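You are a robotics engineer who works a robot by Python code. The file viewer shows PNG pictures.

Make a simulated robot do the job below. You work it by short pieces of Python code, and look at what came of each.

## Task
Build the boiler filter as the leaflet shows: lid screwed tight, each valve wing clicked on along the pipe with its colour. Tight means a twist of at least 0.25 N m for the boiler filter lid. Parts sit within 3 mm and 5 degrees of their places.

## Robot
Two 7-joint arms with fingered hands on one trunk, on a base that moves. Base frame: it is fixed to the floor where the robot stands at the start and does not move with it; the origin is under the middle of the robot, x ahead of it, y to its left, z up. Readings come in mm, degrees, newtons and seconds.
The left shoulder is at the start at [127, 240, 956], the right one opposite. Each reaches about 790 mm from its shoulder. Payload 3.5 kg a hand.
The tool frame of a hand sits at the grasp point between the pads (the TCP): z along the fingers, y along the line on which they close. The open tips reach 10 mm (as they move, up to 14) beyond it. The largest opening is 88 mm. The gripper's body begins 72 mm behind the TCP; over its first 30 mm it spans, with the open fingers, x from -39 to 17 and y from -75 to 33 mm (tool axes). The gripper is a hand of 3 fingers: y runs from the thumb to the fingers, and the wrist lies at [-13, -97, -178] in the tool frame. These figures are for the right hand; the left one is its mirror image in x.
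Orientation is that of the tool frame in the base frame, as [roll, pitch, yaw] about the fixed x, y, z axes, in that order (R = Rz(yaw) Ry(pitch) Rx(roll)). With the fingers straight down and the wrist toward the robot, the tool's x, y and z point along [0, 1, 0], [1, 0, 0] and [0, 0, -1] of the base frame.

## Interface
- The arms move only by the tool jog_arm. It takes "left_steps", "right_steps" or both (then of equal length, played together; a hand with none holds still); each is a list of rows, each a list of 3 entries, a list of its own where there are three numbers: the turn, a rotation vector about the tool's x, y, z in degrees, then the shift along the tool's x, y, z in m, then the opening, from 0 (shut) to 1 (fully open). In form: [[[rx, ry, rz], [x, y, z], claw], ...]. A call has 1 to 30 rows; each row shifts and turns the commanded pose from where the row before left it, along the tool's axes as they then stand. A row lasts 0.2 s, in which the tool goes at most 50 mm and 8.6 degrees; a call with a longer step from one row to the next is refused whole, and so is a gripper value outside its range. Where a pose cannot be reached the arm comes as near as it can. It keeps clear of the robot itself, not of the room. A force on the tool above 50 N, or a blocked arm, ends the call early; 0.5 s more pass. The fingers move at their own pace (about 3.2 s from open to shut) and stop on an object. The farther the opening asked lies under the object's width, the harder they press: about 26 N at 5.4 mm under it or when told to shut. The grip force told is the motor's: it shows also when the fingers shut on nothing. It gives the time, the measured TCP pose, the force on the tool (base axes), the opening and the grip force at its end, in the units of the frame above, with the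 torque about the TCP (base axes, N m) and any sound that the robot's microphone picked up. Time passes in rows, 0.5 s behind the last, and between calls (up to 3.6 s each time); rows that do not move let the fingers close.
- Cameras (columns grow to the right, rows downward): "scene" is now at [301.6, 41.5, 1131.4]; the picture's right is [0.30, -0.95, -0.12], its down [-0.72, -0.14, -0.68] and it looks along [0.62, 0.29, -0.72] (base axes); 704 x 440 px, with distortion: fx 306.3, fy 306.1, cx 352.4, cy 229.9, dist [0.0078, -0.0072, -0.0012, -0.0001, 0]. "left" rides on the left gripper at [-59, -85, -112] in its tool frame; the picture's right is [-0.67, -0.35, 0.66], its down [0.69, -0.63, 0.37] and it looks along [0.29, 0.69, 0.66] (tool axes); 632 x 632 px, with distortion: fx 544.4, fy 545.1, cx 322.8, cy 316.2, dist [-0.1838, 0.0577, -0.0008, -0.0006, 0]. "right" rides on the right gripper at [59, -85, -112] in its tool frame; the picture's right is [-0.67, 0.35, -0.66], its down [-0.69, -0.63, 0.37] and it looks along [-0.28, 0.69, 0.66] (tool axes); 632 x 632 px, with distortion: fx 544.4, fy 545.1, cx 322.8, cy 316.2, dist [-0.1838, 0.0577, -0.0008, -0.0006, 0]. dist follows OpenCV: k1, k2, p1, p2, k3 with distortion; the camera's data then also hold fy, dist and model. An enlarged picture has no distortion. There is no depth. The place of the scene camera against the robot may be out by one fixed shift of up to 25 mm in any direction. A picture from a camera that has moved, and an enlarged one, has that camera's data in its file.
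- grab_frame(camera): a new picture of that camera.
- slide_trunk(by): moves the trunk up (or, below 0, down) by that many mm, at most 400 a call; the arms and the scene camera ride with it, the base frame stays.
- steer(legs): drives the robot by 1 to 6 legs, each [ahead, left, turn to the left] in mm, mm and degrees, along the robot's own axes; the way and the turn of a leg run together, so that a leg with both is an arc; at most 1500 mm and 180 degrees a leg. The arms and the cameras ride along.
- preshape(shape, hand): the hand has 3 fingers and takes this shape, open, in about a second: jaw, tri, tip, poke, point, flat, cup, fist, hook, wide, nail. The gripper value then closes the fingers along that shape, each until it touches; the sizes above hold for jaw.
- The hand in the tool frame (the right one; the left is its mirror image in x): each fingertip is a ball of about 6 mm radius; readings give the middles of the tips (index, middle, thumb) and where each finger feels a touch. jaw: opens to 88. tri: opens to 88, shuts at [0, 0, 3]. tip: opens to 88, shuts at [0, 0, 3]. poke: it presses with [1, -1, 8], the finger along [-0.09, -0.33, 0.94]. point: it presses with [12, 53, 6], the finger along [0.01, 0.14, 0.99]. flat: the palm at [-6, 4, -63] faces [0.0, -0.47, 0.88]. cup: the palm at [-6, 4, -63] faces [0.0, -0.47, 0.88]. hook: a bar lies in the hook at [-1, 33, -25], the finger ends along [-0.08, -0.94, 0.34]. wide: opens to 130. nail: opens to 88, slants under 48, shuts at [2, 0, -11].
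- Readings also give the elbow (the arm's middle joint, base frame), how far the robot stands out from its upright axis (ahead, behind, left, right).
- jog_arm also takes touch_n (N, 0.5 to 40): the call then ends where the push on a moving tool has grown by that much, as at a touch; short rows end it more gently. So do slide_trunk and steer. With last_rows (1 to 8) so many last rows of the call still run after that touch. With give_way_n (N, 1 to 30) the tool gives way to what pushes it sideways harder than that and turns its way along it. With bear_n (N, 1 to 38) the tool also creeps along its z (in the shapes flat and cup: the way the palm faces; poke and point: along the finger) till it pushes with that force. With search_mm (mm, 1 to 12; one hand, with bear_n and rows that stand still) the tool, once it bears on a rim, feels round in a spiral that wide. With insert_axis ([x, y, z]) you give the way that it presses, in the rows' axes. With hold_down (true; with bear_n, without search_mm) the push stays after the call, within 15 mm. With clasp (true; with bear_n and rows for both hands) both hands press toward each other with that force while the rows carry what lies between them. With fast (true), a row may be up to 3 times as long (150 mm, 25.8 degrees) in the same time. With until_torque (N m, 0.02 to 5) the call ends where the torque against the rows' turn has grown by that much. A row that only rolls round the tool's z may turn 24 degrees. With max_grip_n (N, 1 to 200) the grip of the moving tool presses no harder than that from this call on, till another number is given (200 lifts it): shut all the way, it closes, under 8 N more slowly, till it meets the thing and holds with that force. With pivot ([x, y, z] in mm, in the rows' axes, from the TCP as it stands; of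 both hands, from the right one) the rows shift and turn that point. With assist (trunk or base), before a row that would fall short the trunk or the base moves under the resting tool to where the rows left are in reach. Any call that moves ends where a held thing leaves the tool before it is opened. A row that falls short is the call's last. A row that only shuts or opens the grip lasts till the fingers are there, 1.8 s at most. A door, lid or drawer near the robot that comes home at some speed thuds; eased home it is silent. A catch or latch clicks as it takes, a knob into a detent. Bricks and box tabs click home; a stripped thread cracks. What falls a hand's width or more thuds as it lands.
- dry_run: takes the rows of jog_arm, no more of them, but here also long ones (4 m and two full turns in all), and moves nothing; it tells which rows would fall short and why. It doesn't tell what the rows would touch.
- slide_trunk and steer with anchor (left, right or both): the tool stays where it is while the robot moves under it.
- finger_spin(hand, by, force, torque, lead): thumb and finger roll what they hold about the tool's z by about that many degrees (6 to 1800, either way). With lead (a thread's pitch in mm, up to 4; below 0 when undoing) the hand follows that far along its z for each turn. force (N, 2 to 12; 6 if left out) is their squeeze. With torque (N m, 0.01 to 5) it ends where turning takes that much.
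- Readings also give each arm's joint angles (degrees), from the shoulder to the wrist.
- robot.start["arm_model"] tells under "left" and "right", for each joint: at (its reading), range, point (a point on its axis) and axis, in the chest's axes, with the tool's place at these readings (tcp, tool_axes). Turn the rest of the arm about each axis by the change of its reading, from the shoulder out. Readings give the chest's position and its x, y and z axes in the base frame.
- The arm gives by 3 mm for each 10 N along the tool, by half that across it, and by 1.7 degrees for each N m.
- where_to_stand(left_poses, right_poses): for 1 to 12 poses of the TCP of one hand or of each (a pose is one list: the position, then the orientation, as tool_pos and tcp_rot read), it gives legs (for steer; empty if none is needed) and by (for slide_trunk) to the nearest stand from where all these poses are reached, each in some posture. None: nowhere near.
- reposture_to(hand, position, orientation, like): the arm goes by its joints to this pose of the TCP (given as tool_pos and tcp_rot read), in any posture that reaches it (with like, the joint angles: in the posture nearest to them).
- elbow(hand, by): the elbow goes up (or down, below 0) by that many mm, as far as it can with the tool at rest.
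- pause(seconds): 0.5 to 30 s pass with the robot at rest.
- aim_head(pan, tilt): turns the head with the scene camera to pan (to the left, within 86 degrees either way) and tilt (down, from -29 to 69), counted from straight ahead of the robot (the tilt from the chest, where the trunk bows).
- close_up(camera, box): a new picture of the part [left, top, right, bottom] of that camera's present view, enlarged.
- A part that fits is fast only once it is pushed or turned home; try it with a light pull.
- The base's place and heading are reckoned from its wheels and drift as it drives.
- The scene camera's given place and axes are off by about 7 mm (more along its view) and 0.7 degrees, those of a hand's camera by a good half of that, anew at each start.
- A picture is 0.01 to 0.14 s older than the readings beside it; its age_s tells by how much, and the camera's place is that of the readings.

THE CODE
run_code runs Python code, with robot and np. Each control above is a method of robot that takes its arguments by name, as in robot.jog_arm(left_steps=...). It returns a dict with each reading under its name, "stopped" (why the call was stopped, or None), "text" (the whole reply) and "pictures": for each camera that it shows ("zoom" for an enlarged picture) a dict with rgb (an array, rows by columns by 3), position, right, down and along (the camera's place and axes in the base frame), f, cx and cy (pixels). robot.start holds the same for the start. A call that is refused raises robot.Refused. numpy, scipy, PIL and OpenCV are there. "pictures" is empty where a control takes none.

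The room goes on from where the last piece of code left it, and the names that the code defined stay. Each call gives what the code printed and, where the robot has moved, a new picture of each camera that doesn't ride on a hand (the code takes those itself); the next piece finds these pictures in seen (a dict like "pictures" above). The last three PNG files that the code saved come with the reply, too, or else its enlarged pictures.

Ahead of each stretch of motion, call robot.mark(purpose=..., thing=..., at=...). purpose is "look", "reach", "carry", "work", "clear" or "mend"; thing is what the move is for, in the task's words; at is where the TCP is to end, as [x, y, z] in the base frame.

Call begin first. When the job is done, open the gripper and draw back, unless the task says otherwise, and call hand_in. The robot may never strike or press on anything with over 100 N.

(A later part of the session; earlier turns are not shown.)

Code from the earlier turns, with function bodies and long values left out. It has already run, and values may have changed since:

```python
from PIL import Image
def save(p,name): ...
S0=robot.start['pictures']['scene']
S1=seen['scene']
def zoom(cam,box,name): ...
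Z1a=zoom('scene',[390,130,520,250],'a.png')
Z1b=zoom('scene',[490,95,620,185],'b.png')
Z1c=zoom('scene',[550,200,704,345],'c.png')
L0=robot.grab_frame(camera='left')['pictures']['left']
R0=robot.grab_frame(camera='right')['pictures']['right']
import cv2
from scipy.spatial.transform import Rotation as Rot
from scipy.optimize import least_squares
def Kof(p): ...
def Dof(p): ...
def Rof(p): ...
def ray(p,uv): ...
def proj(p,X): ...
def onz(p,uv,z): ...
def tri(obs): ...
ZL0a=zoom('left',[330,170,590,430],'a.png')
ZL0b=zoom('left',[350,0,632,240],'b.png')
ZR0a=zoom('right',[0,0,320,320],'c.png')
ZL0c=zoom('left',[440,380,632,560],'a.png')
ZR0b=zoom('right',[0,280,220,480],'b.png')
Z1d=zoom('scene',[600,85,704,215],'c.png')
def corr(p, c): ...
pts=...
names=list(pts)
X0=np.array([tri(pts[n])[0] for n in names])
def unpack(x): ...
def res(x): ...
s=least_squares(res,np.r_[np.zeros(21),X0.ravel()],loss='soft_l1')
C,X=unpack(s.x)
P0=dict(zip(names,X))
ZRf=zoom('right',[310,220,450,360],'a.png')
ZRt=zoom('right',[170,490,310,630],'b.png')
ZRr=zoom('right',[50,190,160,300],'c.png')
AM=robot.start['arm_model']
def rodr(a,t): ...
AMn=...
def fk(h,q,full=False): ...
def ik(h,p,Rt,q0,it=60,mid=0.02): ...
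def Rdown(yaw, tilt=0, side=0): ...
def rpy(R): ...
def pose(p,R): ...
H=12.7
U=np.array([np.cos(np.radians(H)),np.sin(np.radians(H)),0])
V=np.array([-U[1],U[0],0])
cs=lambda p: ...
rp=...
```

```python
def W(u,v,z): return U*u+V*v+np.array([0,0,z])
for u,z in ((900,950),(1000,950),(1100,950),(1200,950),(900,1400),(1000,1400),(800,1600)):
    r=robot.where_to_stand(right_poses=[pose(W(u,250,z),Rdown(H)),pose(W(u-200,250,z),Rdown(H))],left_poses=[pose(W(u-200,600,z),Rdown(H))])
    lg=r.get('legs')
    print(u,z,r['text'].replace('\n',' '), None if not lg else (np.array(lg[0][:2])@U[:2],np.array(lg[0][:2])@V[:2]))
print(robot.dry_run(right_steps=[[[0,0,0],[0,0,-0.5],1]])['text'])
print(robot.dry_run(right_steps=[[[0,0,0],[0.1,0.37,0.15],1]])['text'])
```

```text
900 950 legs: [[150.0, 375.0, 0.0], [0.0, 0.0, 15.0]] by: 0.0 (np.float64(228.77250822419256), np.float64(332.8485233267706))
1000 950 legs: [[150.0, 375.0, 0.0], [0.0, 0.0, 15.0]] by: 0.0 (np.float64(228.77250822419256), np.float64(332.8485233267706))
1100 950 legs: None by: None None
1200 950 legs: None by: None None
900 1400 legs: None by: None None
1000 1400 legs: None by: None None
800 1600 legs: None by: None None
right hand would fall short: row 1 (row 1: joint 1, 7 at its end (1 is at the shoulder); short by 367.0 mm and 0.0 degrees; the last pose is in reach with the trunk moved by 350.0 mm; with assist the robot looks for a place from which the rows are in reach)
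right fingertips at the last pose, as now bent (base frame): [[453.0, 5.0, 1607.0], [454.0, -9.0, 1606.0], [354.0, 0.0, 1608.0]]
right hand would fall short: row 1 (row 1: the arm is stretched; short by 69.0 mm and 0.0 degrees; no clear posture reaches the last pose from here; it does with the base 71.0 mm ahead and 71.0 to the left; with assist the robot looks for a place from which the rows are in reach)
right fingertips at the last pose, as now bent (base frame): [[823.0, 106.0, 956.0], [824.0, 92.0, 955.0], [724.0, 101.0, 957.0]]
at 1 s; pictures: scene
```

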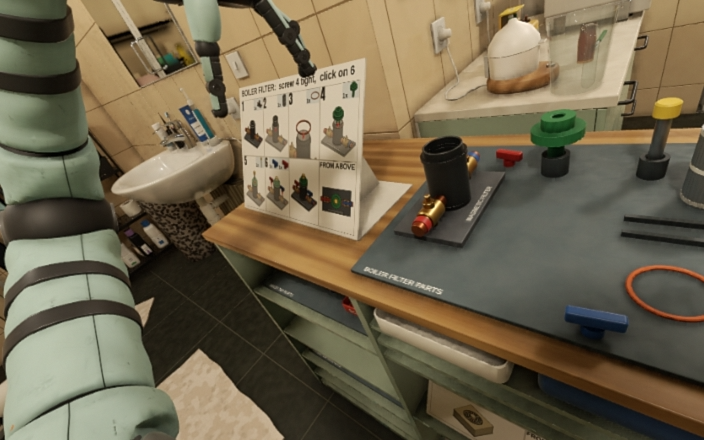

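```python
def chest_guess(bu,bv,hd,cx,cz,pitch):
    Rz=Rot.from_euler('z',H+hd,degrees=True).as_matrix()
    return W(bu,bv,0)+Rz@np.array([cx,0,cz]), Rz@Rot.from_euler('y',pitch,degrees=True).as_matrix()
def ikw(h,p,R,ch,q0,**k):
    c,Rc=ch; q,e1,e2=ik(h,Rc.T@(np.array(p)-c),Rc.T@R,q0,**k)
    el=c+Rc@fk(h,q,True)[2][3]
    return q,e1,e2,el
keys=[('sieve',779,-68,905,10),('body hi',702,240,1050,20),('body',702,240,945,20),('ring',600,-35,840,10),('lid',824,109,922,45),('mag',824,-11,932,20),('blue',529,17,850,0),('red',851,187,850,-20),('wR',633,240,912,90),('wB',772,240,912,90)]+[('scr%d'%a,702,240,975,a) for a in (150,120,90,45,0,-30,-60)]
rng=np.random.default_rng(0)
def allsol(h,p,R,ch,n=12):
    m=AMn[h]; out=[]
    for i in range(n):
        q0=np.array([60,30,0,70,0,0,0.]); q0[4:]=rng.uniform(-150,150,3)
        q,e1,e2,el=ikw(h,p,R,ch,q0)
        if e1<1 and e2<.5 and not any(np.abs(q-o[0])[4:].max()<50 for o in out): out.append((q,el))
    return out
for st in [(200,300,0,40,1200,5),(200,300,0,60,1120,10)]:
    ch=chest_guess(*st); print(st)
    for n,u,v,z,a in keys:
        print(' ',n,[ (q.round().astype(int).tolist(),int(el[2])) for q,el in allsol('right',W(u,v,z),Rdown(H+a),ch,8)])
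```

```text
(200, 300, 0, 40, 1200, 5)
  sieve [([47, -5, 56, 94, 33, -114, -13], 981), ([26, 48, -7, 93, -156, 83, 162], 1019), ([34, 66, -32, 94, 76, -62, 36], 1099), ([73, 80, -93, 95, -120, 31, -149], 1223)]
  body hi [([83, 52, -67, 120, 85, -92, 95], 1216), ([44, -19, 0, 118, 96, 160, 99], 984), ([44, -21, 1, 118, 55, -159, 57], 986)]
  body [([92, 49, -97, 117, -154, 67, -112], 1239), ([30, 1, -18, 115, 49, -125, 54], 934)]
  ring [([-10, 44, 0, 126, 58, -77, 34], 980), ([9, -15, 41, 127, 154, 118, 93], 903)]
  lid [([50, 43, -34, 81, -134, 75, 145], 1065), ([86, 58, -98, 82, 115, -32, -4], 1221), ([62, -17, 58, 81, 128, 119, 68], 1036), ([103, 51, -128, 81, -29, 16, 132], 1280)]
  mag [([48, 1, 40, 86, 42, -115, -5], 990), ([69, 70, -77, 86, 90, -43, 28], 1194)]
  blue []
  red [([48, 9, -25, 69, 149, 95, -155], 994), ([44, -8, 1, 68, 1, -89, 61], 979), ([90, 28, -111, 70, -139, 63, -94], 1189)]
  wR [([34, 25, -26, 110, 100, -110, 0], 968), ([71, 55, -79, 112, 105, -49, -12], 1160), ([59, 51, -64, 111, -112, 63, 137], 1108), ([117, 39, -138, 111, -135, -14, -127], 1332)]
  wB [([54, -14, 28, 71, 139, 141, 44], 1014), ([50, 10, -10, 71, 94, -117, -21], 1009), ([84, 41, -91, 72, -65, 53, 104], 1188)]
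  scr150 [([83, 34, -73, 68, -95, 112, 44], 1177), ([76, 30, -58, 68, 153, -124, -53], 1141)]
  scr120 [([69, 38, -54, 82, 137, -99, -37], 1126), ([120, 31, -141, 82, -149, -62, -103], 1341), ([68, 38, -52, 82, -106, 101, 81], 1121)]
  scr90 [([54, 36, -36, 97, -127, 97, 116], 1062), ([48, 24, -22, 96, 109, -117, 1], 1015), ([44, -1, 2, 96, 152, 160, 56], 978), ([91, 53, -92, 98, 133, -48, -31], 1241)]
  scr45 [([57, 45, -48, 114, 79, -85, 51], 1089), ([94, 56, -95, 115, -131, 46, -142], 1257), ([48, 34, -35, 114, -162, 99, 167], 1032)]
  scr0 [([56, 31, -48, 117, 161, 129, -157], 1052), ([33, -7, -18, 115, 39, -140, 74], 944), ([31, -13, -14, 115, 108, 136, 143], 944)]
  scr-30 [([71, 30, -63, 109, 155, 152, -135], 1115), ([34, -20, -16, 108, 15, -145, 93], 958), ([115, 32, -112, 110, -135, 89, -71], 1324)]
  scr-60 [([113, 26, -109, 97, -125, 105, -63], 1307), ([129, 16, -129, 96, 127, -78, 170], 1364)]
(200, 300, 0, 60, 1120, 10)
  sieve [([32, 58, -3, 103, -152, 93, 165], 978), ([66, -6, 66, 105, 112, 135, 70], 950), ([32, 53, 1, 103, 82, -99, 40], 958)]
  body hi [([99, 58, -63, 121, 101, -98, 98], 1191)]
  body [([43, -19, -3, 122, 54, -157, 57], 882), ([109, 57, -95, 125, -142, 71, -115], 1217)]
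  ring [([-11, 90, -3, 138, 57, -54, 67], 1108), ([1, 23, 22, 139, 78, -119, 37], 839), ([-8, 98, -10, 138, -154, 48, -131], 1143), ([-36, 145, -3, 136, 152, 35, -41], 1290)]
  lid [([59, -3, 32, 91, 133, 144, 75], 931), ([119, 61, -128, 92, -48, 23, 150], 1250), ([57, 48, -26, 91, 95, -90, 19], 1004), ([105, 67, -106, 92, 120, -35, 1], 1205)]
  mag [([108, -9, 113, 96, -21, -101, -58], 1131), ([46, 47, -5, 94, 85, -103, 34], 970), ([49, 59, -19, 94, -143, 88, 163], 1017), ([85, 81, -80, 96, 99, -49, 32], 1166)]
  blue []
  red [([59, 22, -34, 84, 154, 115, -157], 948), ([51, 0, -8, 84, 23, -114, 75], 902), ([102, 39, -105, 85, -141, 74, -98], 1159)]
  wR [([54, 44, -36, 120, -127, 96, 133], 978), ([108, 63, -104, 121, -77, 33, 146], 1212), ([71, 58, -58, 121, 110, -69, 2], 1070)]
  wB [([63, 30, -28, 83, 113, -107, -8], 985), ([74, 42, -51, 84, -107, 84, 114], 1050)]
  scr150 [([88, 38, -59, 77, -104, 125, 49], 1107), ([135, -20, 145, 77, -45, -147, -111], 1213)]
  scr120 [([77, 42, -46, 90, 144, -108, -23], 1069), ([76, 41, -44, 90, -108, 110, 87], 1062)]
  scr90 [([71, 47, -41, 104, 123, -93, 3], 1055), ([68, 43, -35, 104, -120, 100, 125], 1031), ([105, 61, -89, 105, -70, 54, 128], 1206)]
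  scr45 [([106, 63, -88, 121, -120, 56, -149], 1212), ([66, 45, -38, 120, 94, -102, 62], 1030)]
  scr0 [([118, 52, -98, 123, -139, 85, -101], 1256), ([94, 50, -71, 123, 94, -112, 129], 1153), ([72, 36, -44, 122, 162, 147, -164], 1029)]
  scr-30 [([126, 41, -104, 115, -131, 99, -81], 1280)]
  scr-60 [([127, 33, -105, 103, -121, 113, -69], 1278)]
at 1 s; pictures: none, as the robot has not moved
```

```python
LAST={}
def show(r,hands=('right',),extra=False):
    global LAST
    LAST=r
    print('t',r['t'],'stopped:',r['stopped'])
    for h in hands:
        print(' ',h,'pos',r[h+'_tool_pos'],'rot',r[h+'_tcp_rot'],'F',r[h+'_force'],'T',r[h+'_wrist_torque'],'open',r[h+'_opening'],'grip',r[h+'_grip_force'])
        print('   tips',r[h+'_fingertips'],'q',r[h+'_joint angles'],'elbow',r[h+'_elbow'])
    std={'stopped','text','t','pictures','trunk travel left (down, up)','robot x, y, heading','stands out','chest position','chest axes','head pan, tilt'}
    for k in r:
        if k in std: 
            if extra and k not in('stopped','text','t','pictures'): print(' ',k,r[k])
        elif not any(k==h+'_'+s for h in('left','right') for s in('tool_pos','tcp_rot','force','wrist_torque','opening','grip_force','shape','fingertips','joint angles','elbow')): print('  *',k,r[k])
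robot.mark(purpose='reach',thing='sieve (raise the trunk to working height)',at=[405,2,1338])
r=robot.slide_trunk(by=230); show(r,('left','right'),True)
```

```text
t 4.8 stopped: None
  left pos [407.2, 388.0, 1349.0] rot [180.0, 0.1, 90.0] F [0.7, 0.3, 0.5] T [0.01, -0.01, 0.01] open 87.6 grip 0.1
   tips [[-5.1, 49.0, 2.0], [9.3, 49.8, 2.9], [-0.4, -50.1, 1.5]] q [10.2, 128.3, 20.8, 94.4, 146.1, -88.0, 45.6] elbow [53.8, 471.9, 1419.1]
  right pos [407.7, 2.1, 1336.2] rot [-179.7, 0.0, 90.0] F [0.1, -0.9, -0.6] T [-0.02, 0.02, 0.01] open 87.8 grip 0.0
   tips [[5.5, 49.5, 1.4], [-8.3, 49.9, 3.4], [0.0, -50.5, 1.2]] q [142.1, 47.6, -88.3, 97.7, -106.5, 100.5, -131.8] elbow [228.1, -285.7, 1487.4]
  trunk travel left (down, up) [-299.0, 156.0]
  robot x, y, heading [2.3, 1.8, 0.1]
  stands out [472.0, 230.0, 546.0, 345.0]
  chest position [-7.1, 1.8, 1222.8]
  chest axes [[0.9976, -0.0001, -0.0686], [0.0, 1.0, -0.0013], [0.0686, 0.0013, 0.9976]]
  head pan, tilt [52.0, 22.0]
at 5 s; pictures: scene
```

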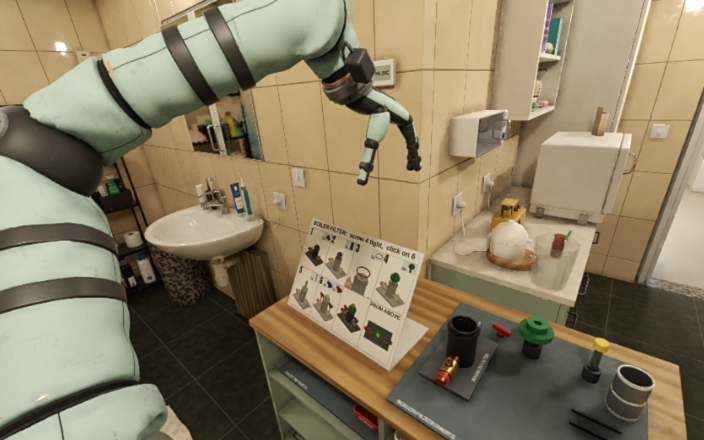

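```python
S2=seen['scene']; S2['cam']='s'
L2=robot.grab_frame(camera='left')['pictures']['left']; L2['cam']='l'; save(L2,'a.png')
R2=robot.grab_frame(camera='right')['pictures']['right']; R2['cam']='r'; save(R2,'b.png')
for st in [(200,270,0,-9,1223,3.9),(200,330,0,-9,1223,3.9),(200,330,12,-9,1223,3.9)]:
    ch=chest_guess(*st); print(st)
    for n,u,v,z,a in keys:
        q,e1,e2,el=ikw('right',W(u,v,z),Rdown(H+a),ch,[45,35,-25,95,60+a*.5,-95,70-a*.8],mid=0.005)
        print(' ',n,q.round().astype(int).tolist(),round(e1,1),round(e2,1),int(el@U),int(el@V),int(el[2]))
    for a,t in ((0,20),(-20,25),(-30,15)):
        print('  left',a,t,[ (q.round().astype(int).tolist(),int(el@U),int(el@V),int(el[2])) for q,el in allsol('left',W(620,283,848),Rdown(H+a,t),ch,10)])
```

```text
(200, 270, 0, -9, 1223, 3.9)
  sieve [35, 45, -20, 80, 67, -73, 28] 0.0 0.0 406 -159 1056
  body hi [61, 27, -39, 105, 76, -114, 81] 0.0 0.0 509 -39 1099
  body [47, 23, -41, 100, 56, -100, 69] 0.0 0.0 467 -34 1034
  ring [3, 52, -18, 117, 51, -69, 46] 0.0 0.0 254 -201 1025
  lid [53, 26, -23, 60, 79, -79, -4] 0.0 0.0 490 -49 1071
  mag [47, 38, -21, 69, 71, -76, 17] 0.0 0.0 458 -114 1072
  blue [-3, 50, -27, 134, 36, -86, 75] 0.0 0.0 224 -194 1015
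  red [65, 7, -44, 36, 34, -73, 84] 0.0 0.0 510 72 1088
  wR [43, 26, -36, 94, 97, -94, -11] 0.0 0.0 450 -56 1023
  wB [64, 12, -28, 42, 99, -93, -40] 0.0 0.0 517 36 1098
  scr150 [79, 12, -48, 36, 145, -135, -61] 0.0 0.0 539 66 1162
  scr120 [67, 21, -40, 60, 128, -114, -39] 0.0 0.0 525 2 1118
  scr90 [57, 24, -34, 79, 106, -98, -14] 0.0 0.0 499 -32 1078
  scr45 [50, 26, -36, 98, 73, -93, 39] 0.0 0.0 476 -48 1050
  scr0 [51, 18, -41, 101, 58, -122, 98] 0.0 0.0 479 -6 1041
  scr-30 [46, -4, -27, 92, 42, -147, 120] 0.0 0.0 444 93 1009
  scr-60 [49, -21, -9, 76, 18, -154, 137] 8.4 0.9 425 172 1031
  left 0 20 [([3, -4, -38, 106, -19, -74, 62], 247, 469, 921), ([40, 23, -73, 107, 130, 105, -127], 424, 579, 995), ([106, 1, -138, 106, 58, -90, -170], 526, 384, 1248)]
  left -20 25 [([45, 35, -82, 111, 139, 78, -114], 440, 628, 1033), ([4, 7, -37, 110, -3, -55, 40], 250, 527, 919), ([-8, -14, -22, 109, 159, 48, 158], 196, 426, 931)]
  left -30 15 [([0, -14, -18, 109, 162, 70, 141], 233, 430, 929), ([46, 37, -75, 111, 19, -66, 88], 444, 639, 1044)]
(200, 330, 0, -9, 1223, 3.9)
  sieve [34, 49, -16, 74, 73, -70, 17] 0.0 0.0 399 -113 1066
  body hi [56, 35, -34, 110, 79, -112, 76] 0.0 0.0 489 -27 1096
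  body [42, 30, -36, 105, 60, -98, 64] 0.0 0.0 446 -18 1030
  ring [-2, 56, -12, 112, 58, -61, 34] 0.0 0.0 236 -158 1045
  lid [52, 31, -19, 59, 84, -80, -11] 0.0 0.0 482 -15 1074
  mag [46, 42, -17, 64, 77, -75, 7] 0.0 0.0 451 -72 1080
  blue [-11, 56, -17, 131, 41, -73, 65] 0.0 0.0 195 -157 1047
  red [59, 15, -41, 47, 35, -75, 81] 0.0 0.0 502 79 1070
  wR [39, 33, -32, 97, 103, -96, -15] 0.0 0.0 430 -36 1026
  wB [60, 19, -26, 48, 103, -97, -40] 0.0 0.0 510 56 1089
  scr150 [75, 23, -53, 47, 151, -135, -60] 0.0 0.0 539 66 1158
  scr120 [64, 29, -39, 65, 133, -117, -40] 0.0 0.0 516 17 1116
  scr90 [53, 31, -31, 82, 112, -101, -16] 0.0 0.0 485 -13 1078
  scr45 [45, 33, -31, 102, 78, -93, 33] 0.0 0.0 455 -29 1048
  scr0 [47, 27, -37, 107, 61, -119, 94] 0.0 0.0 464 3 1039
  scr-30 [42, 3, -24, 100, 46, -148, 116] 0.0 0.0 438 110 996
  scr-60 [43, -18, -7, 87, 15, -152, 127] 0.0 0.0 416 211 1010
  left 0 20 [([14, -5, -48, 97, -17, -84, 78], 295, 519, 929), ([111, -11, -138, 96, -161, 81, -40], 495, 389, 1252)]
  left -20 25 [([6, -1, -41, 102, -11, -57, 45], 263, 543, 921)]
  left -30 15 [([52, 27, -80, 104, 161, 71, -125], 473, 644, 1047), ([35, 21, -62, 104, 19, -71, 72], 409, 634, 982)]
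(200, 330, 12, -9, 1223, 3.9)
  sieve [13, 60, -3, 85, 76, -67, 22] 0.0 0.0 401 -137 1077
  body hi [46, 50, -27, 122, 84, -115, 85] 0.0 0.0 522 -45 1101
  body [31, 42, -28, 117, 62, -101, 71] 0.0 0.0 474 -37 1030
  ring [-25, 60, 3, 118, 54, -52, 39] 0.0 0.0 249 -171 1086
  lid [35, 45, -11, 76, 87, -81, -3] 0.0 0.0 491 -47 1057
  mag [27, 55, -6, 78, 80, -75, 14] 0.0 0.0 455 -101 1075
  blue [-33, 60, -4, 136, 32, -65, 73] 0.0 0.0 215 -171 1095
  red [44, 29, -31, 69, 38, -88, 88] 0.0 0.0 519 44 1036
  wR [26, 45, -23, 109, 102, -92, -11] 0.0 0.0 451 -59 1026
  wB [45, 35, -21, 70, 106, -98, -30] 0.0 0.0 527 18 1058
  scr150 [64, 44, -50, 70, 152, -127, -55] 0.0 0.0 571 19 1145
  scr120 [51, 46, -33, 83, 134, -112, -35] 0.0 0.0 540 -14 1103
  scr90 [40, 46, -23, 97, 113, -99, -11] 0.0 0.0 507 -38 1069
  scr45 [33, 46, -22, 114, 79, -93, 40] 0.0 0.0 481 -51 1049
  scr0 [37, 39, -30, 119, 67, -126, 103] 0.0 0.0 496 -11 1035
  scr-30 [31, 2, -11, 112, 40, -155, 111] 0.0 0.0 438 146 964
  scr-60 [37, -17, 3, 100, 5, -152, 118] 0.0 0.0 419 240 988
  left 0 20 [([111, -16, -133, 87, -162, 76, -48], 464, 423, 1239), ([32, -2, -65, 88, -1, -89, 93], 334, 548, 959)]
  left -20 25 [([18, -1, -52, 94, -7, -56, 51], 272, 555, 933), ([52, 14, -85, 95, 145, 73, -117], 412, 625, 1026)]
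  left -30 15 [([23, -1, -47, 93, 18, -65, 35], 299, 556, 942), ([7, -20, -30, 93, 158, 64, 149], 239, 461, 945)]
at 5 s; pictures: a.png, b.png
```

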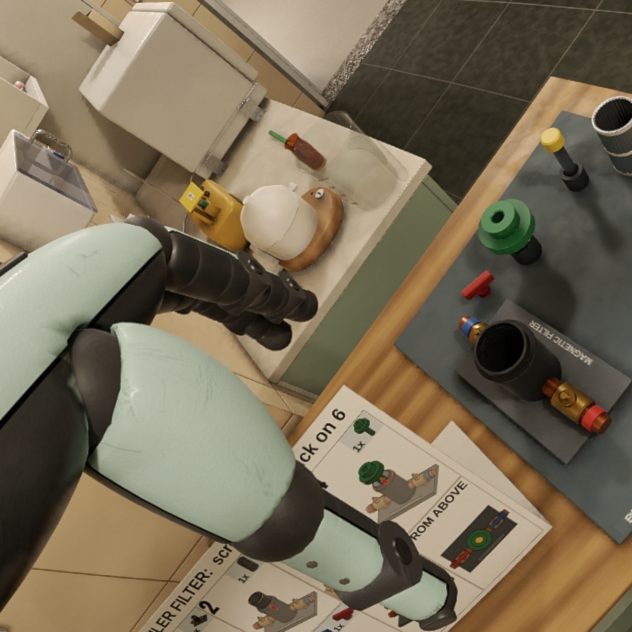

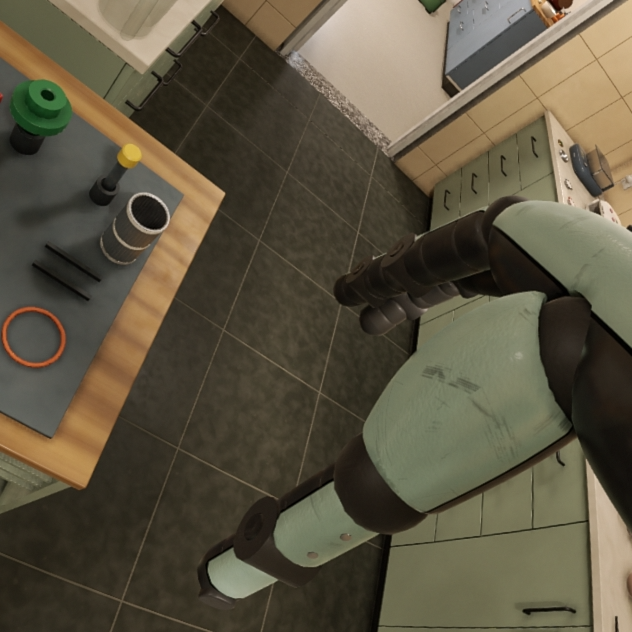

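```python
ZL2a=zoom('left',[440,260,632,470],'a.png'); ZL2a['cam']='l'
ZL2b=zoom('left',[460,90,632,280],'b.png'); ZL2b['cam']='l'
ZR2a=zoom('right',[0,70,200,290],'c.png'); ZR2a['cam']='r'
print('rug',onz(cs(S1),(200,350),0),onz(cs(S1),(278,438),0))
robot.mark(purpose='look',thing='boiler filter parts',at=[408,2,1336])
r=robot.aim_head(pan=-20,tilt=49); show(r,(),True)
```

```text
rug [ -66.09 1591.34    0.  ] [ 59.79 868.77   0.  ]
t 6.6 stopped: None
  trunk travel left (down, up) [-299.0, 156.0]
  robot x, y, heading [2.3, 1.8, 0.1]
  stands out [471.0, 230.0, 546.0, 345.0]
  chest position [-7.6, 1.7, 1222.8]
  chest axes [[0.9977, -0.0001, -0.0681], [0.0, 1.0, -0.0013], [0.0681, 0.0013, 0.9977]]
  head pan, tilt [-20.1, 49.0]
at 7 s; pictures: scene, a.png, b.png, c.png
```

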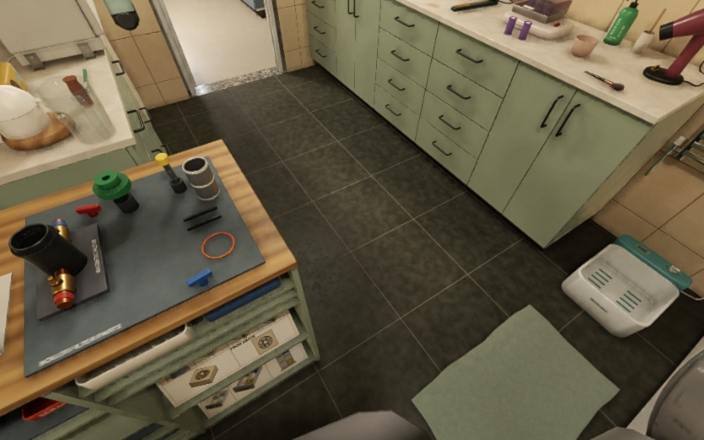

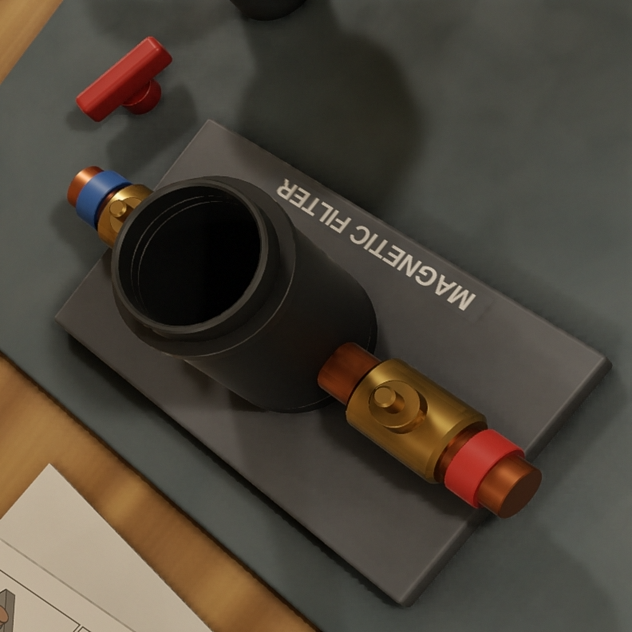

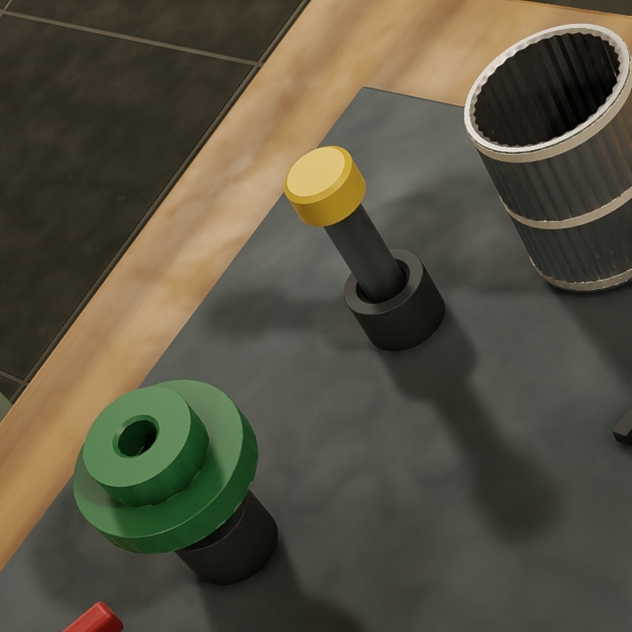

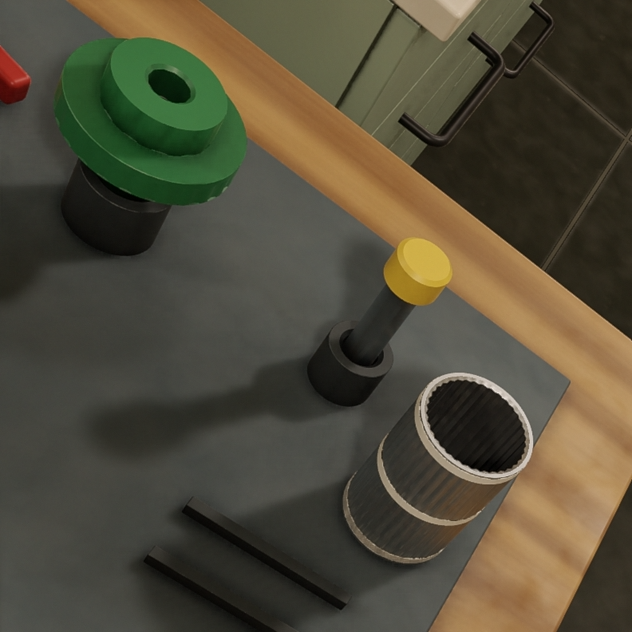

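```python
S3=seen['scene']; S3['cam']='s'
for z in (150,250,350): print(z,[onz(cs(S3),uv,z) for uv in ((293,439),(360,411),(391,410),(430,439))])
print('cabinet foot',onz(cs(S3),(318,358),0)@U, 'shelf',onz(cs(S3),(205,428),0)@U)
Z3a=zoom('scene',[0,195,125,325],'a.png'); Z3a['cam']='s'
Z3b=zoom('scene',[85,140,235,225],'b.png'); Z3b['cam']='s'
Z3c=zoom('scene',[170,195,305,295],'c.png'); Z3c['cam']='s'
```

```text
150 [array([249.34, 102.64, 150.  ]), array([ 249.72, -139.08,  150.  ]), array([ 215.36, -243.94,  150.  ]), array([  92.31, -333.37,  150.  ])]
250 [array([239.26,  90.84, 250.  ]), array([ 239.61, -131.58,  250.  ]), array([ 208.  , -228.07,  250.  ]), array([  94.77, -310.36,  250.  ])]
350 [array([229.18,  79.03, 350.  ]), array([ 229.51, -124.09,  350.  ]), array([ 200.63, -212.21,  350.  ]), array([  97.23, -287.36,  350.  ])]
cabinet foot 491.09356568988403 shelf 496.62990874853864
at 7 s; pictures: a.png, b.png, c.png
```

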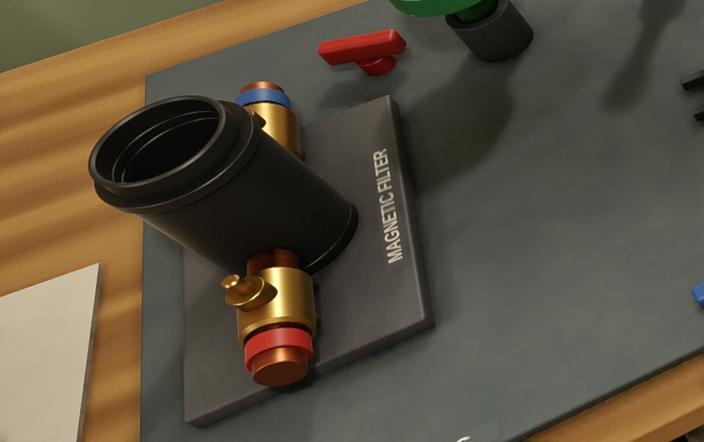

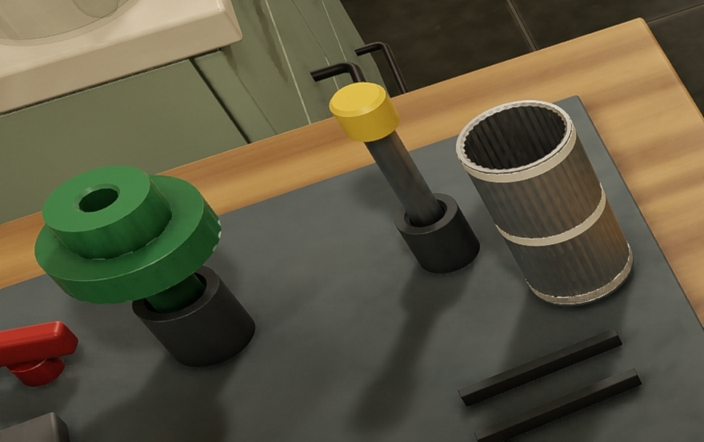

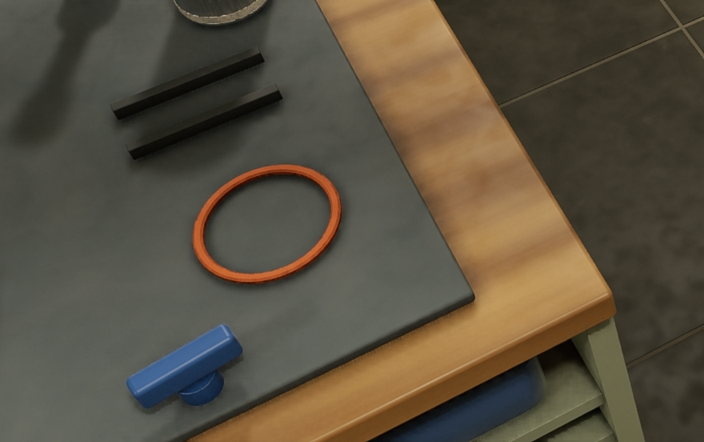

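```python
add={'yel':[(ZL2b,(318,172)),(ZR2a,(425,260)),(Z3b,(357,97))],
'lid':[(ZL2b,(136,436)),(ZR2a,(171,83)),(Z3b,(97,197))],
'sieve':[(ZL2b,(549,89)),(ZR2a,(476,425)),(Z3b,(516,137))],
'cupY':[(ZL2b,(383,282)),(ZR2a,(361,349)),(Z3b,(426,214))],
'body':[(ZL2a,(191,257)),(Z3a,(158,143))],
'stemR':[(ZL2a,(385,396)),(Z3a,(230,281))],
'pipeR':[(ZL2a,(519,494)),(Z3a,(279,373))],
'plNR':[(ZL2a,(611,362)),(Z3a,(429,322))],
'plNL':[(ZL2a,(403,605)),(Z3a,(185,424))],
'plFR':[(ZL2a,(209,120)),(Z3a,(388,96))],
'bFL':[(ZR2a,(189,502)),(Z3c,(112,108))],
'bFR':[(ZR2a,(347,602)),(Z3c,(260,51))],
'bNL':[(ZR2a,(153,550)),(Z3c,(127,148))],
'bNR':[(Z3c,(279,88))],
'matNR':[(Z3c,(476,299))],
'ring':[(Z3c,(267,222))],
}
for k in add: pts[k]+=add[k]
pts['matFR']=[(ZL0b,(309,43)),(ZL2b,(365,87)),(ZR2a,(571,381)),(Z3b,(578,96))]
pts.pop('tabNR');pts.pop('tabFR')
names=list(pts)
X0=np.array([tri([(cs(p),uv) for p,uv in pts[n]])[0] for n in names])
def res(x):
    C,X=unpack(x); out=[]
    P=dict(zip(names,X))
    for n in names:
        for p,uv in pts[n]:
            sig=2.0 if 'dist' not in p else 0.9
            out+=list((proj(corr(p,C[p['cam']]),P[n])[0]-uv)/sig)
    out+=list(C['s'][:3]/.45)+list(C['s'][3:6]/5)+list(C['s'][6:]/12)
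    for k in 'lr': out+=list(C[k][:3]/.25)+list(C[k][3:]/2.5)
    for a,b in (('bFL','bFR'),('bFL','bNL'),('bNL','bNR'),('plNR','plNL'),('plNR','plFR'),('matNL','matNR'),('matNL','matFR')): out.append((P[a][2]-P[b][2])/.2)
    return np.array(out)
s=least_squares(res,np.r_[C['s'],C['l'],C['r'],X0.ravel()],loss='soft_l1')
C,X=unpack(s.x); print(C, np.sqrt(np.mean(s.fun**2)))
P0=dict(zip(names,X))
for n in names: print(n,P0[n])
def circ(c,r,n=120,R=None):
    a=np.linspace(0,2*np.pi,n,endpoint=False); P=np.c_[r*np.cos(a),r*np.sin(a),0*a]
    if R is not None: P=P@R.T
    return np.array(c)+P
def overlay(p,items,name,sc=1.5,raw=False):
    im=cv2.resize(p['rgb'],None,fx=sc,fy=sc,interpolation=cv2.INTER_CUBIC)
    im=(255*(im/255.)**0.75).astype(np.uint8).copy()
    q=p if raw else cs(p)
    cols=[(0,255,255),(255,0,255),(255,255,0),(0,255,0),(255,128,0),(128,128,255)]
    for i,P in enumerate(items):
        for u,v in proj(q,P):
            if abs(u)<5000 and abs(v)<5000: cv2.circle(im,(int(round(((u+.5)*sc-.5)*16)),int(round(((v+.5)*sc-.5)*16))),14,cols[i%6],-1,cv2.LINE_AA,4)
    Image.fromarray(im).save(name)
dz=lambda z:np.array([0,0,z],float)
b=P0['body']
overlay(ZL0a,[circ(b,29),circ(b,26),circ(b+dz(-10),29),circ(b+dz(-10),33)],'a.png')
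l=P0['lid'];y=P0['yel'];sv=P0['sieve']
overlay(ZR2a,[circ(l,22),circ(l,8),circ(l+dz(-18),35),circ(l+dz(-30),35),circ(y+dz(-1),11),circ(y+dz(-15),11),circ(sv,25),circ(sv+dz(-95),25)],'b.png')
overlay(ZRr,[circ(P0['ring'],33),circ(P0['ring'],29)],'c.png')
```

```text
{'s': array([  0.36,  -0.61,   0.38,  -1.48,  -0.63,  -3.2 ,   5.85, -18.15,  -3.22]), 'l': array([-0.06,  0.19, -0.03, -0.56, -0.06,  1.53]), 'r': array([-0.65, -0.05, -0.14,  0.12,  0.86, -1.47])} 0.5841019596668506
yel [809.55 168.66 932.98]
bFL [693.51 163.58 832.08]
bFR [710.33  85.63 832.08]
bNL [662.4  156.64 832.08]
bNR [679.    78.5  832.08]
cupY [810.08 168.82 854.11]
lid [784.72 286.7  923.92]
body [633.6  388.04 940.32]
stemR [566.19 373.39 892.71]
pipeR [522.8  364.65 857.57]
plNR [548.98 308.17 833.87]
plNL [524.48 425.87 833.88]
plFR [746.36 352.35 833.89]
matNL [424.28 432.02 823.28]
matNR [519.05   1.96 823.28]
sieve [769.31 100.67 920.82]
ring [598.03  95.05 821.62]
cupG [783.27 286.48 859.47]
matFR [928.93  92.71 823.29]
at 7 s; pictures: a.png, b.png, c.png
```

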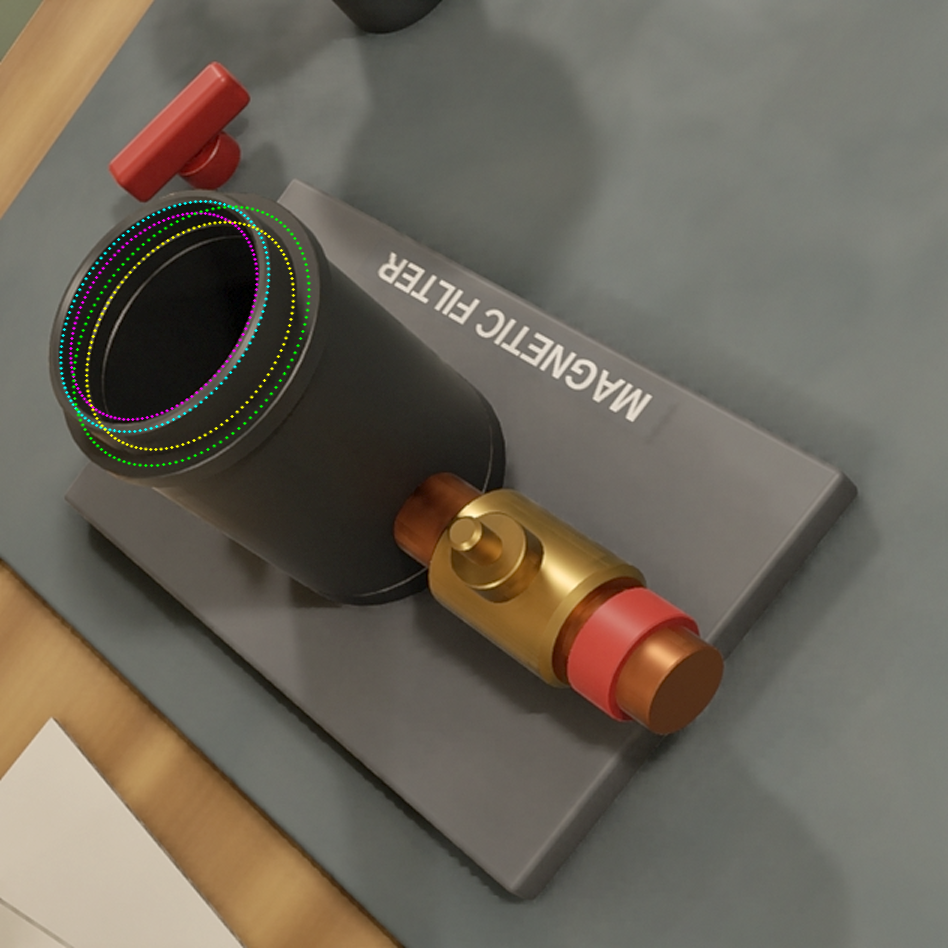

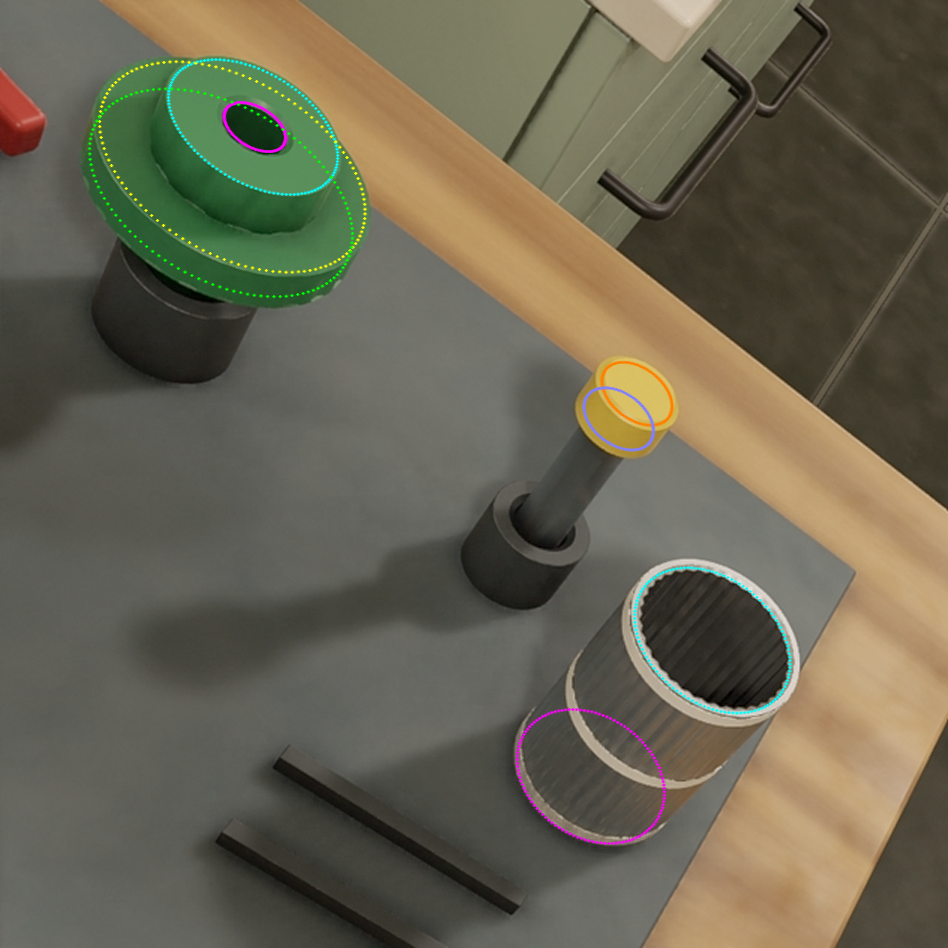

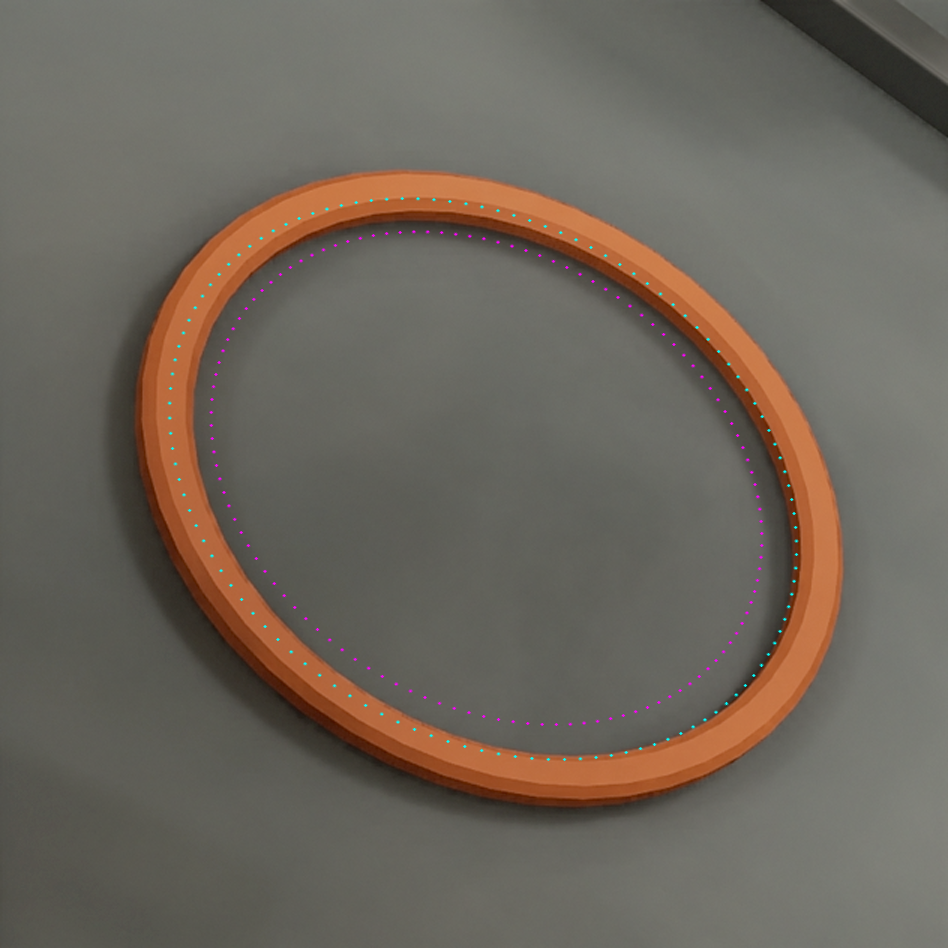

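```python
th=18.6
d=W(190,320,0)-np.array([2.3,1.8,0])
t=np.radians(th); leg=Rot.from_euler('z',-th/2-0.1,degrees=True).apply(d)*(t/2)/np.sin(t/2)
print(leg)
tcp_end=W(190,320,0)+Rot.from_euler('z',th,degrees=True).apply([405,0,1336])
robot.mark(purpose='reach',thing='sieve (drive to the bench)',at=[float(x) for x in tcp_end.round()])
r=robot.steer(legs=[[float(leg[0]),float(leg[1]),th]]); show(r,('left','right'),True)
```

```text
[169.44 330.46   0.  ]
t 9.1 stopped: None
  left pos [371.1, 846.8, 1353.0] rot [179.7, -0.1, 109.1] F [-0.3, 0.0, 1.2] T [-0.01, -0.01, -0.03] open 87.6 grip 0.1
   tips [[-5.1, 49.0, 2.0], [9.3, 49.8, 2.9], [-0.4, -50.1, 1.5]] q [10.3, 128.4, 20.9, 94.3, 146.2, -88.1, 45.7] elbow [12.2, 813.6, 1415.6]
  right pos [495.9, 481.2, 1339.2] rot [-179.9, -0.2, 109.2] F [0.6, -0.1, 0.0] T [0.01, 0.0, -0.03] open 87.8 grip 0.0
   tips [[5.5, 49.5, 1.4], [-8.3, 49.9, 3.4], [0.0, -50.5, 1.2]] q [142.3, 47.9, -88.2, 97.9, -106.5, 100.7, -131.7] elbow [425.5, 154.3, 1489.3]
  trunk travel left (down, up) [-298.0, 156.0]
  robot x, y, heading [117.1, 349.0, 19.2]
  stands out [469.0, 256.0, 542.0, 349.0]
  chest position [106.7, 347.2, 1222.8]
  chest axes [[0.9421, 0.3287, -0.0668], [-0.3294, 0.9442, 0.0013], [0.0635, 0.0208, 0.9978]]
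  head pan, tilt [-20.1, 49.0]
at 9 s; pictures: scene
```

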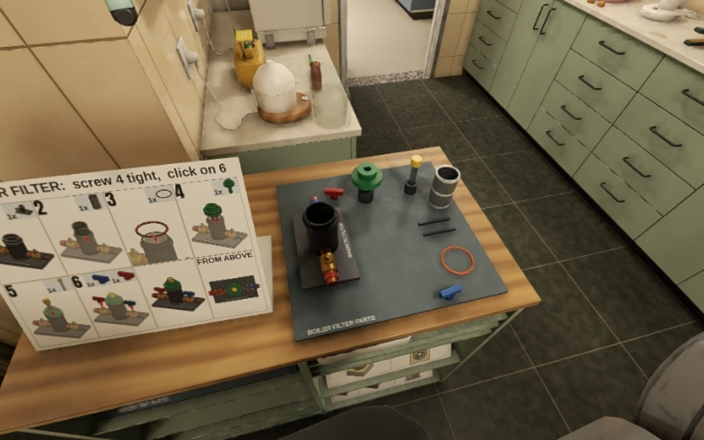

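```python
HD=19.2
def zoom(cam,box,name=None):
    r=robot.close_up(camera=cam,box=[float(x) for x in box]); p=r['pictures']['zoom']; p['cam']=cam[0]; p['hd']=HD; p['ep']=1
    if name: save(p,name)
    return p
def grab(cam,name=None):
    p=robot.grab_frame(camera=cam)['pictures'][cam]; p['cam']=cam[0]; p['hd']=HD; p['ep']=1
    if name: save(p,name)
    return p
S4=grab('scene')
Z4a=zoom('scene',[270,180,400,295],'a.png')
Z4b=zoom('scene',[345,145,475,225],'b.png')
Z4c=zoom('scene',[400,210,520,305],'c.png')
print({k:v for k,v in S4.items() if k!='rgb'})
```

```text
{'position': array([ 236.5,  355.8, 1398.2]), 'right': array([-0.01, -1.  ,  0.02]), 'down': array([-0.8 , -0.  , -0.61]), 'along': array([ 0.61, -0.03, -0.79]), 'f': 306.3, 'cx': 352.4, 'cy': 229.9, 'fy': 306.1, 'dist': array([ 0.01, -0.01, -0.  , -0.  ,  0.  ]), 'model': 'radial', 'age_s': 0.027, 'cam': 's', 'hd': 19.2, 'ep': 1}
at 9 s; pictures: a.png, b.png, c.png
```

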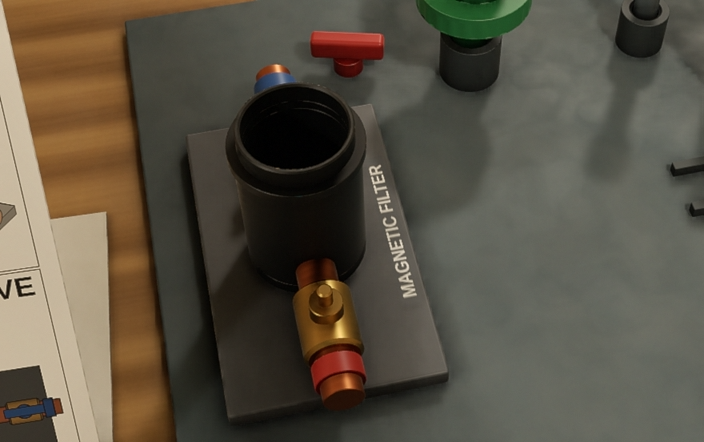

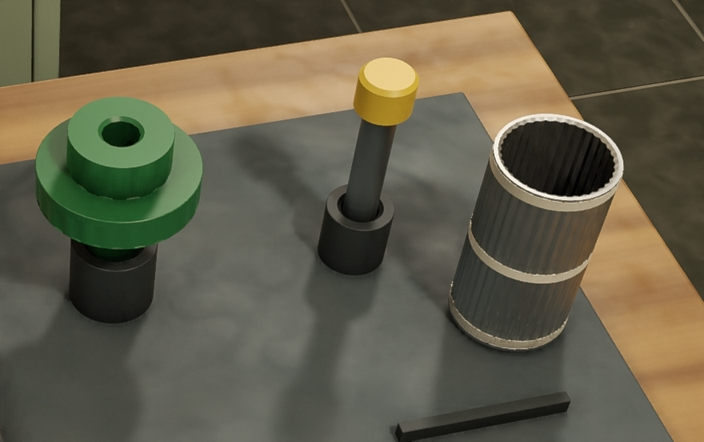

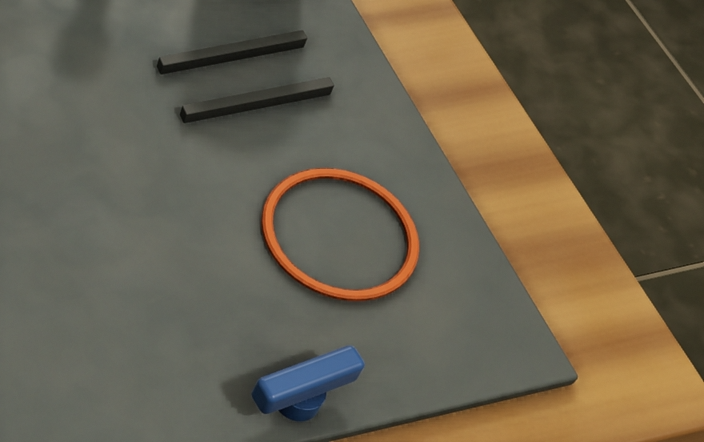

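```python
zoom('scene',[50,190,185,275],'a.png')
zoom('scene',[140,255,270,325],'b.png')
R4=grab('right','c.png')
```

```text
at 9 s; pictures: a.png, b.png, c.png
```

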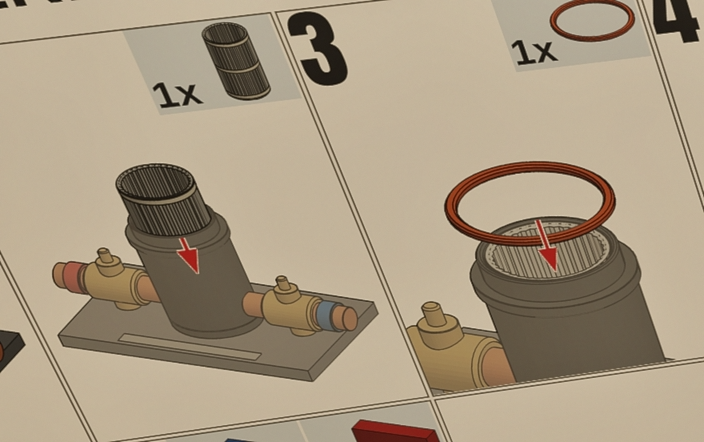

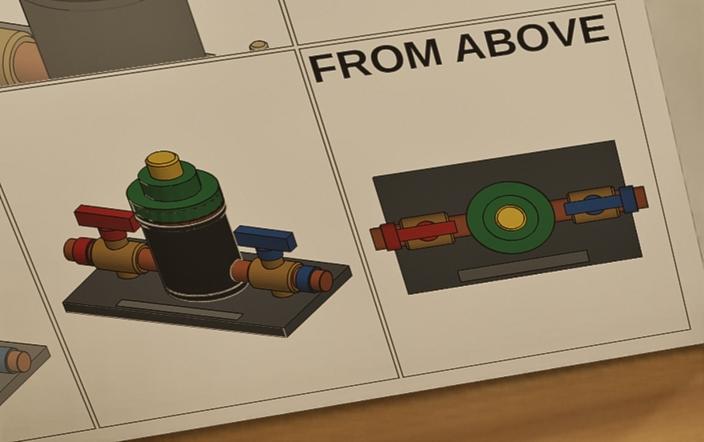

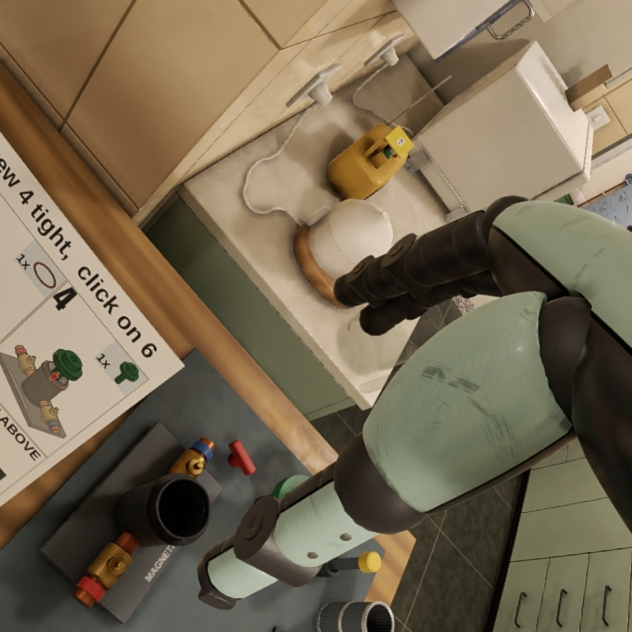

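```python
ZR4a=zoom('right',[30,400,262,632],'a.png')
ZR4b=zoom('right',[150,425,265,540],'b.png')
ZR4c=zoom('right',[70,520,160,610],'c.png')
```

```text
at 9 s; pictures: a.png, b.png, c.png
```

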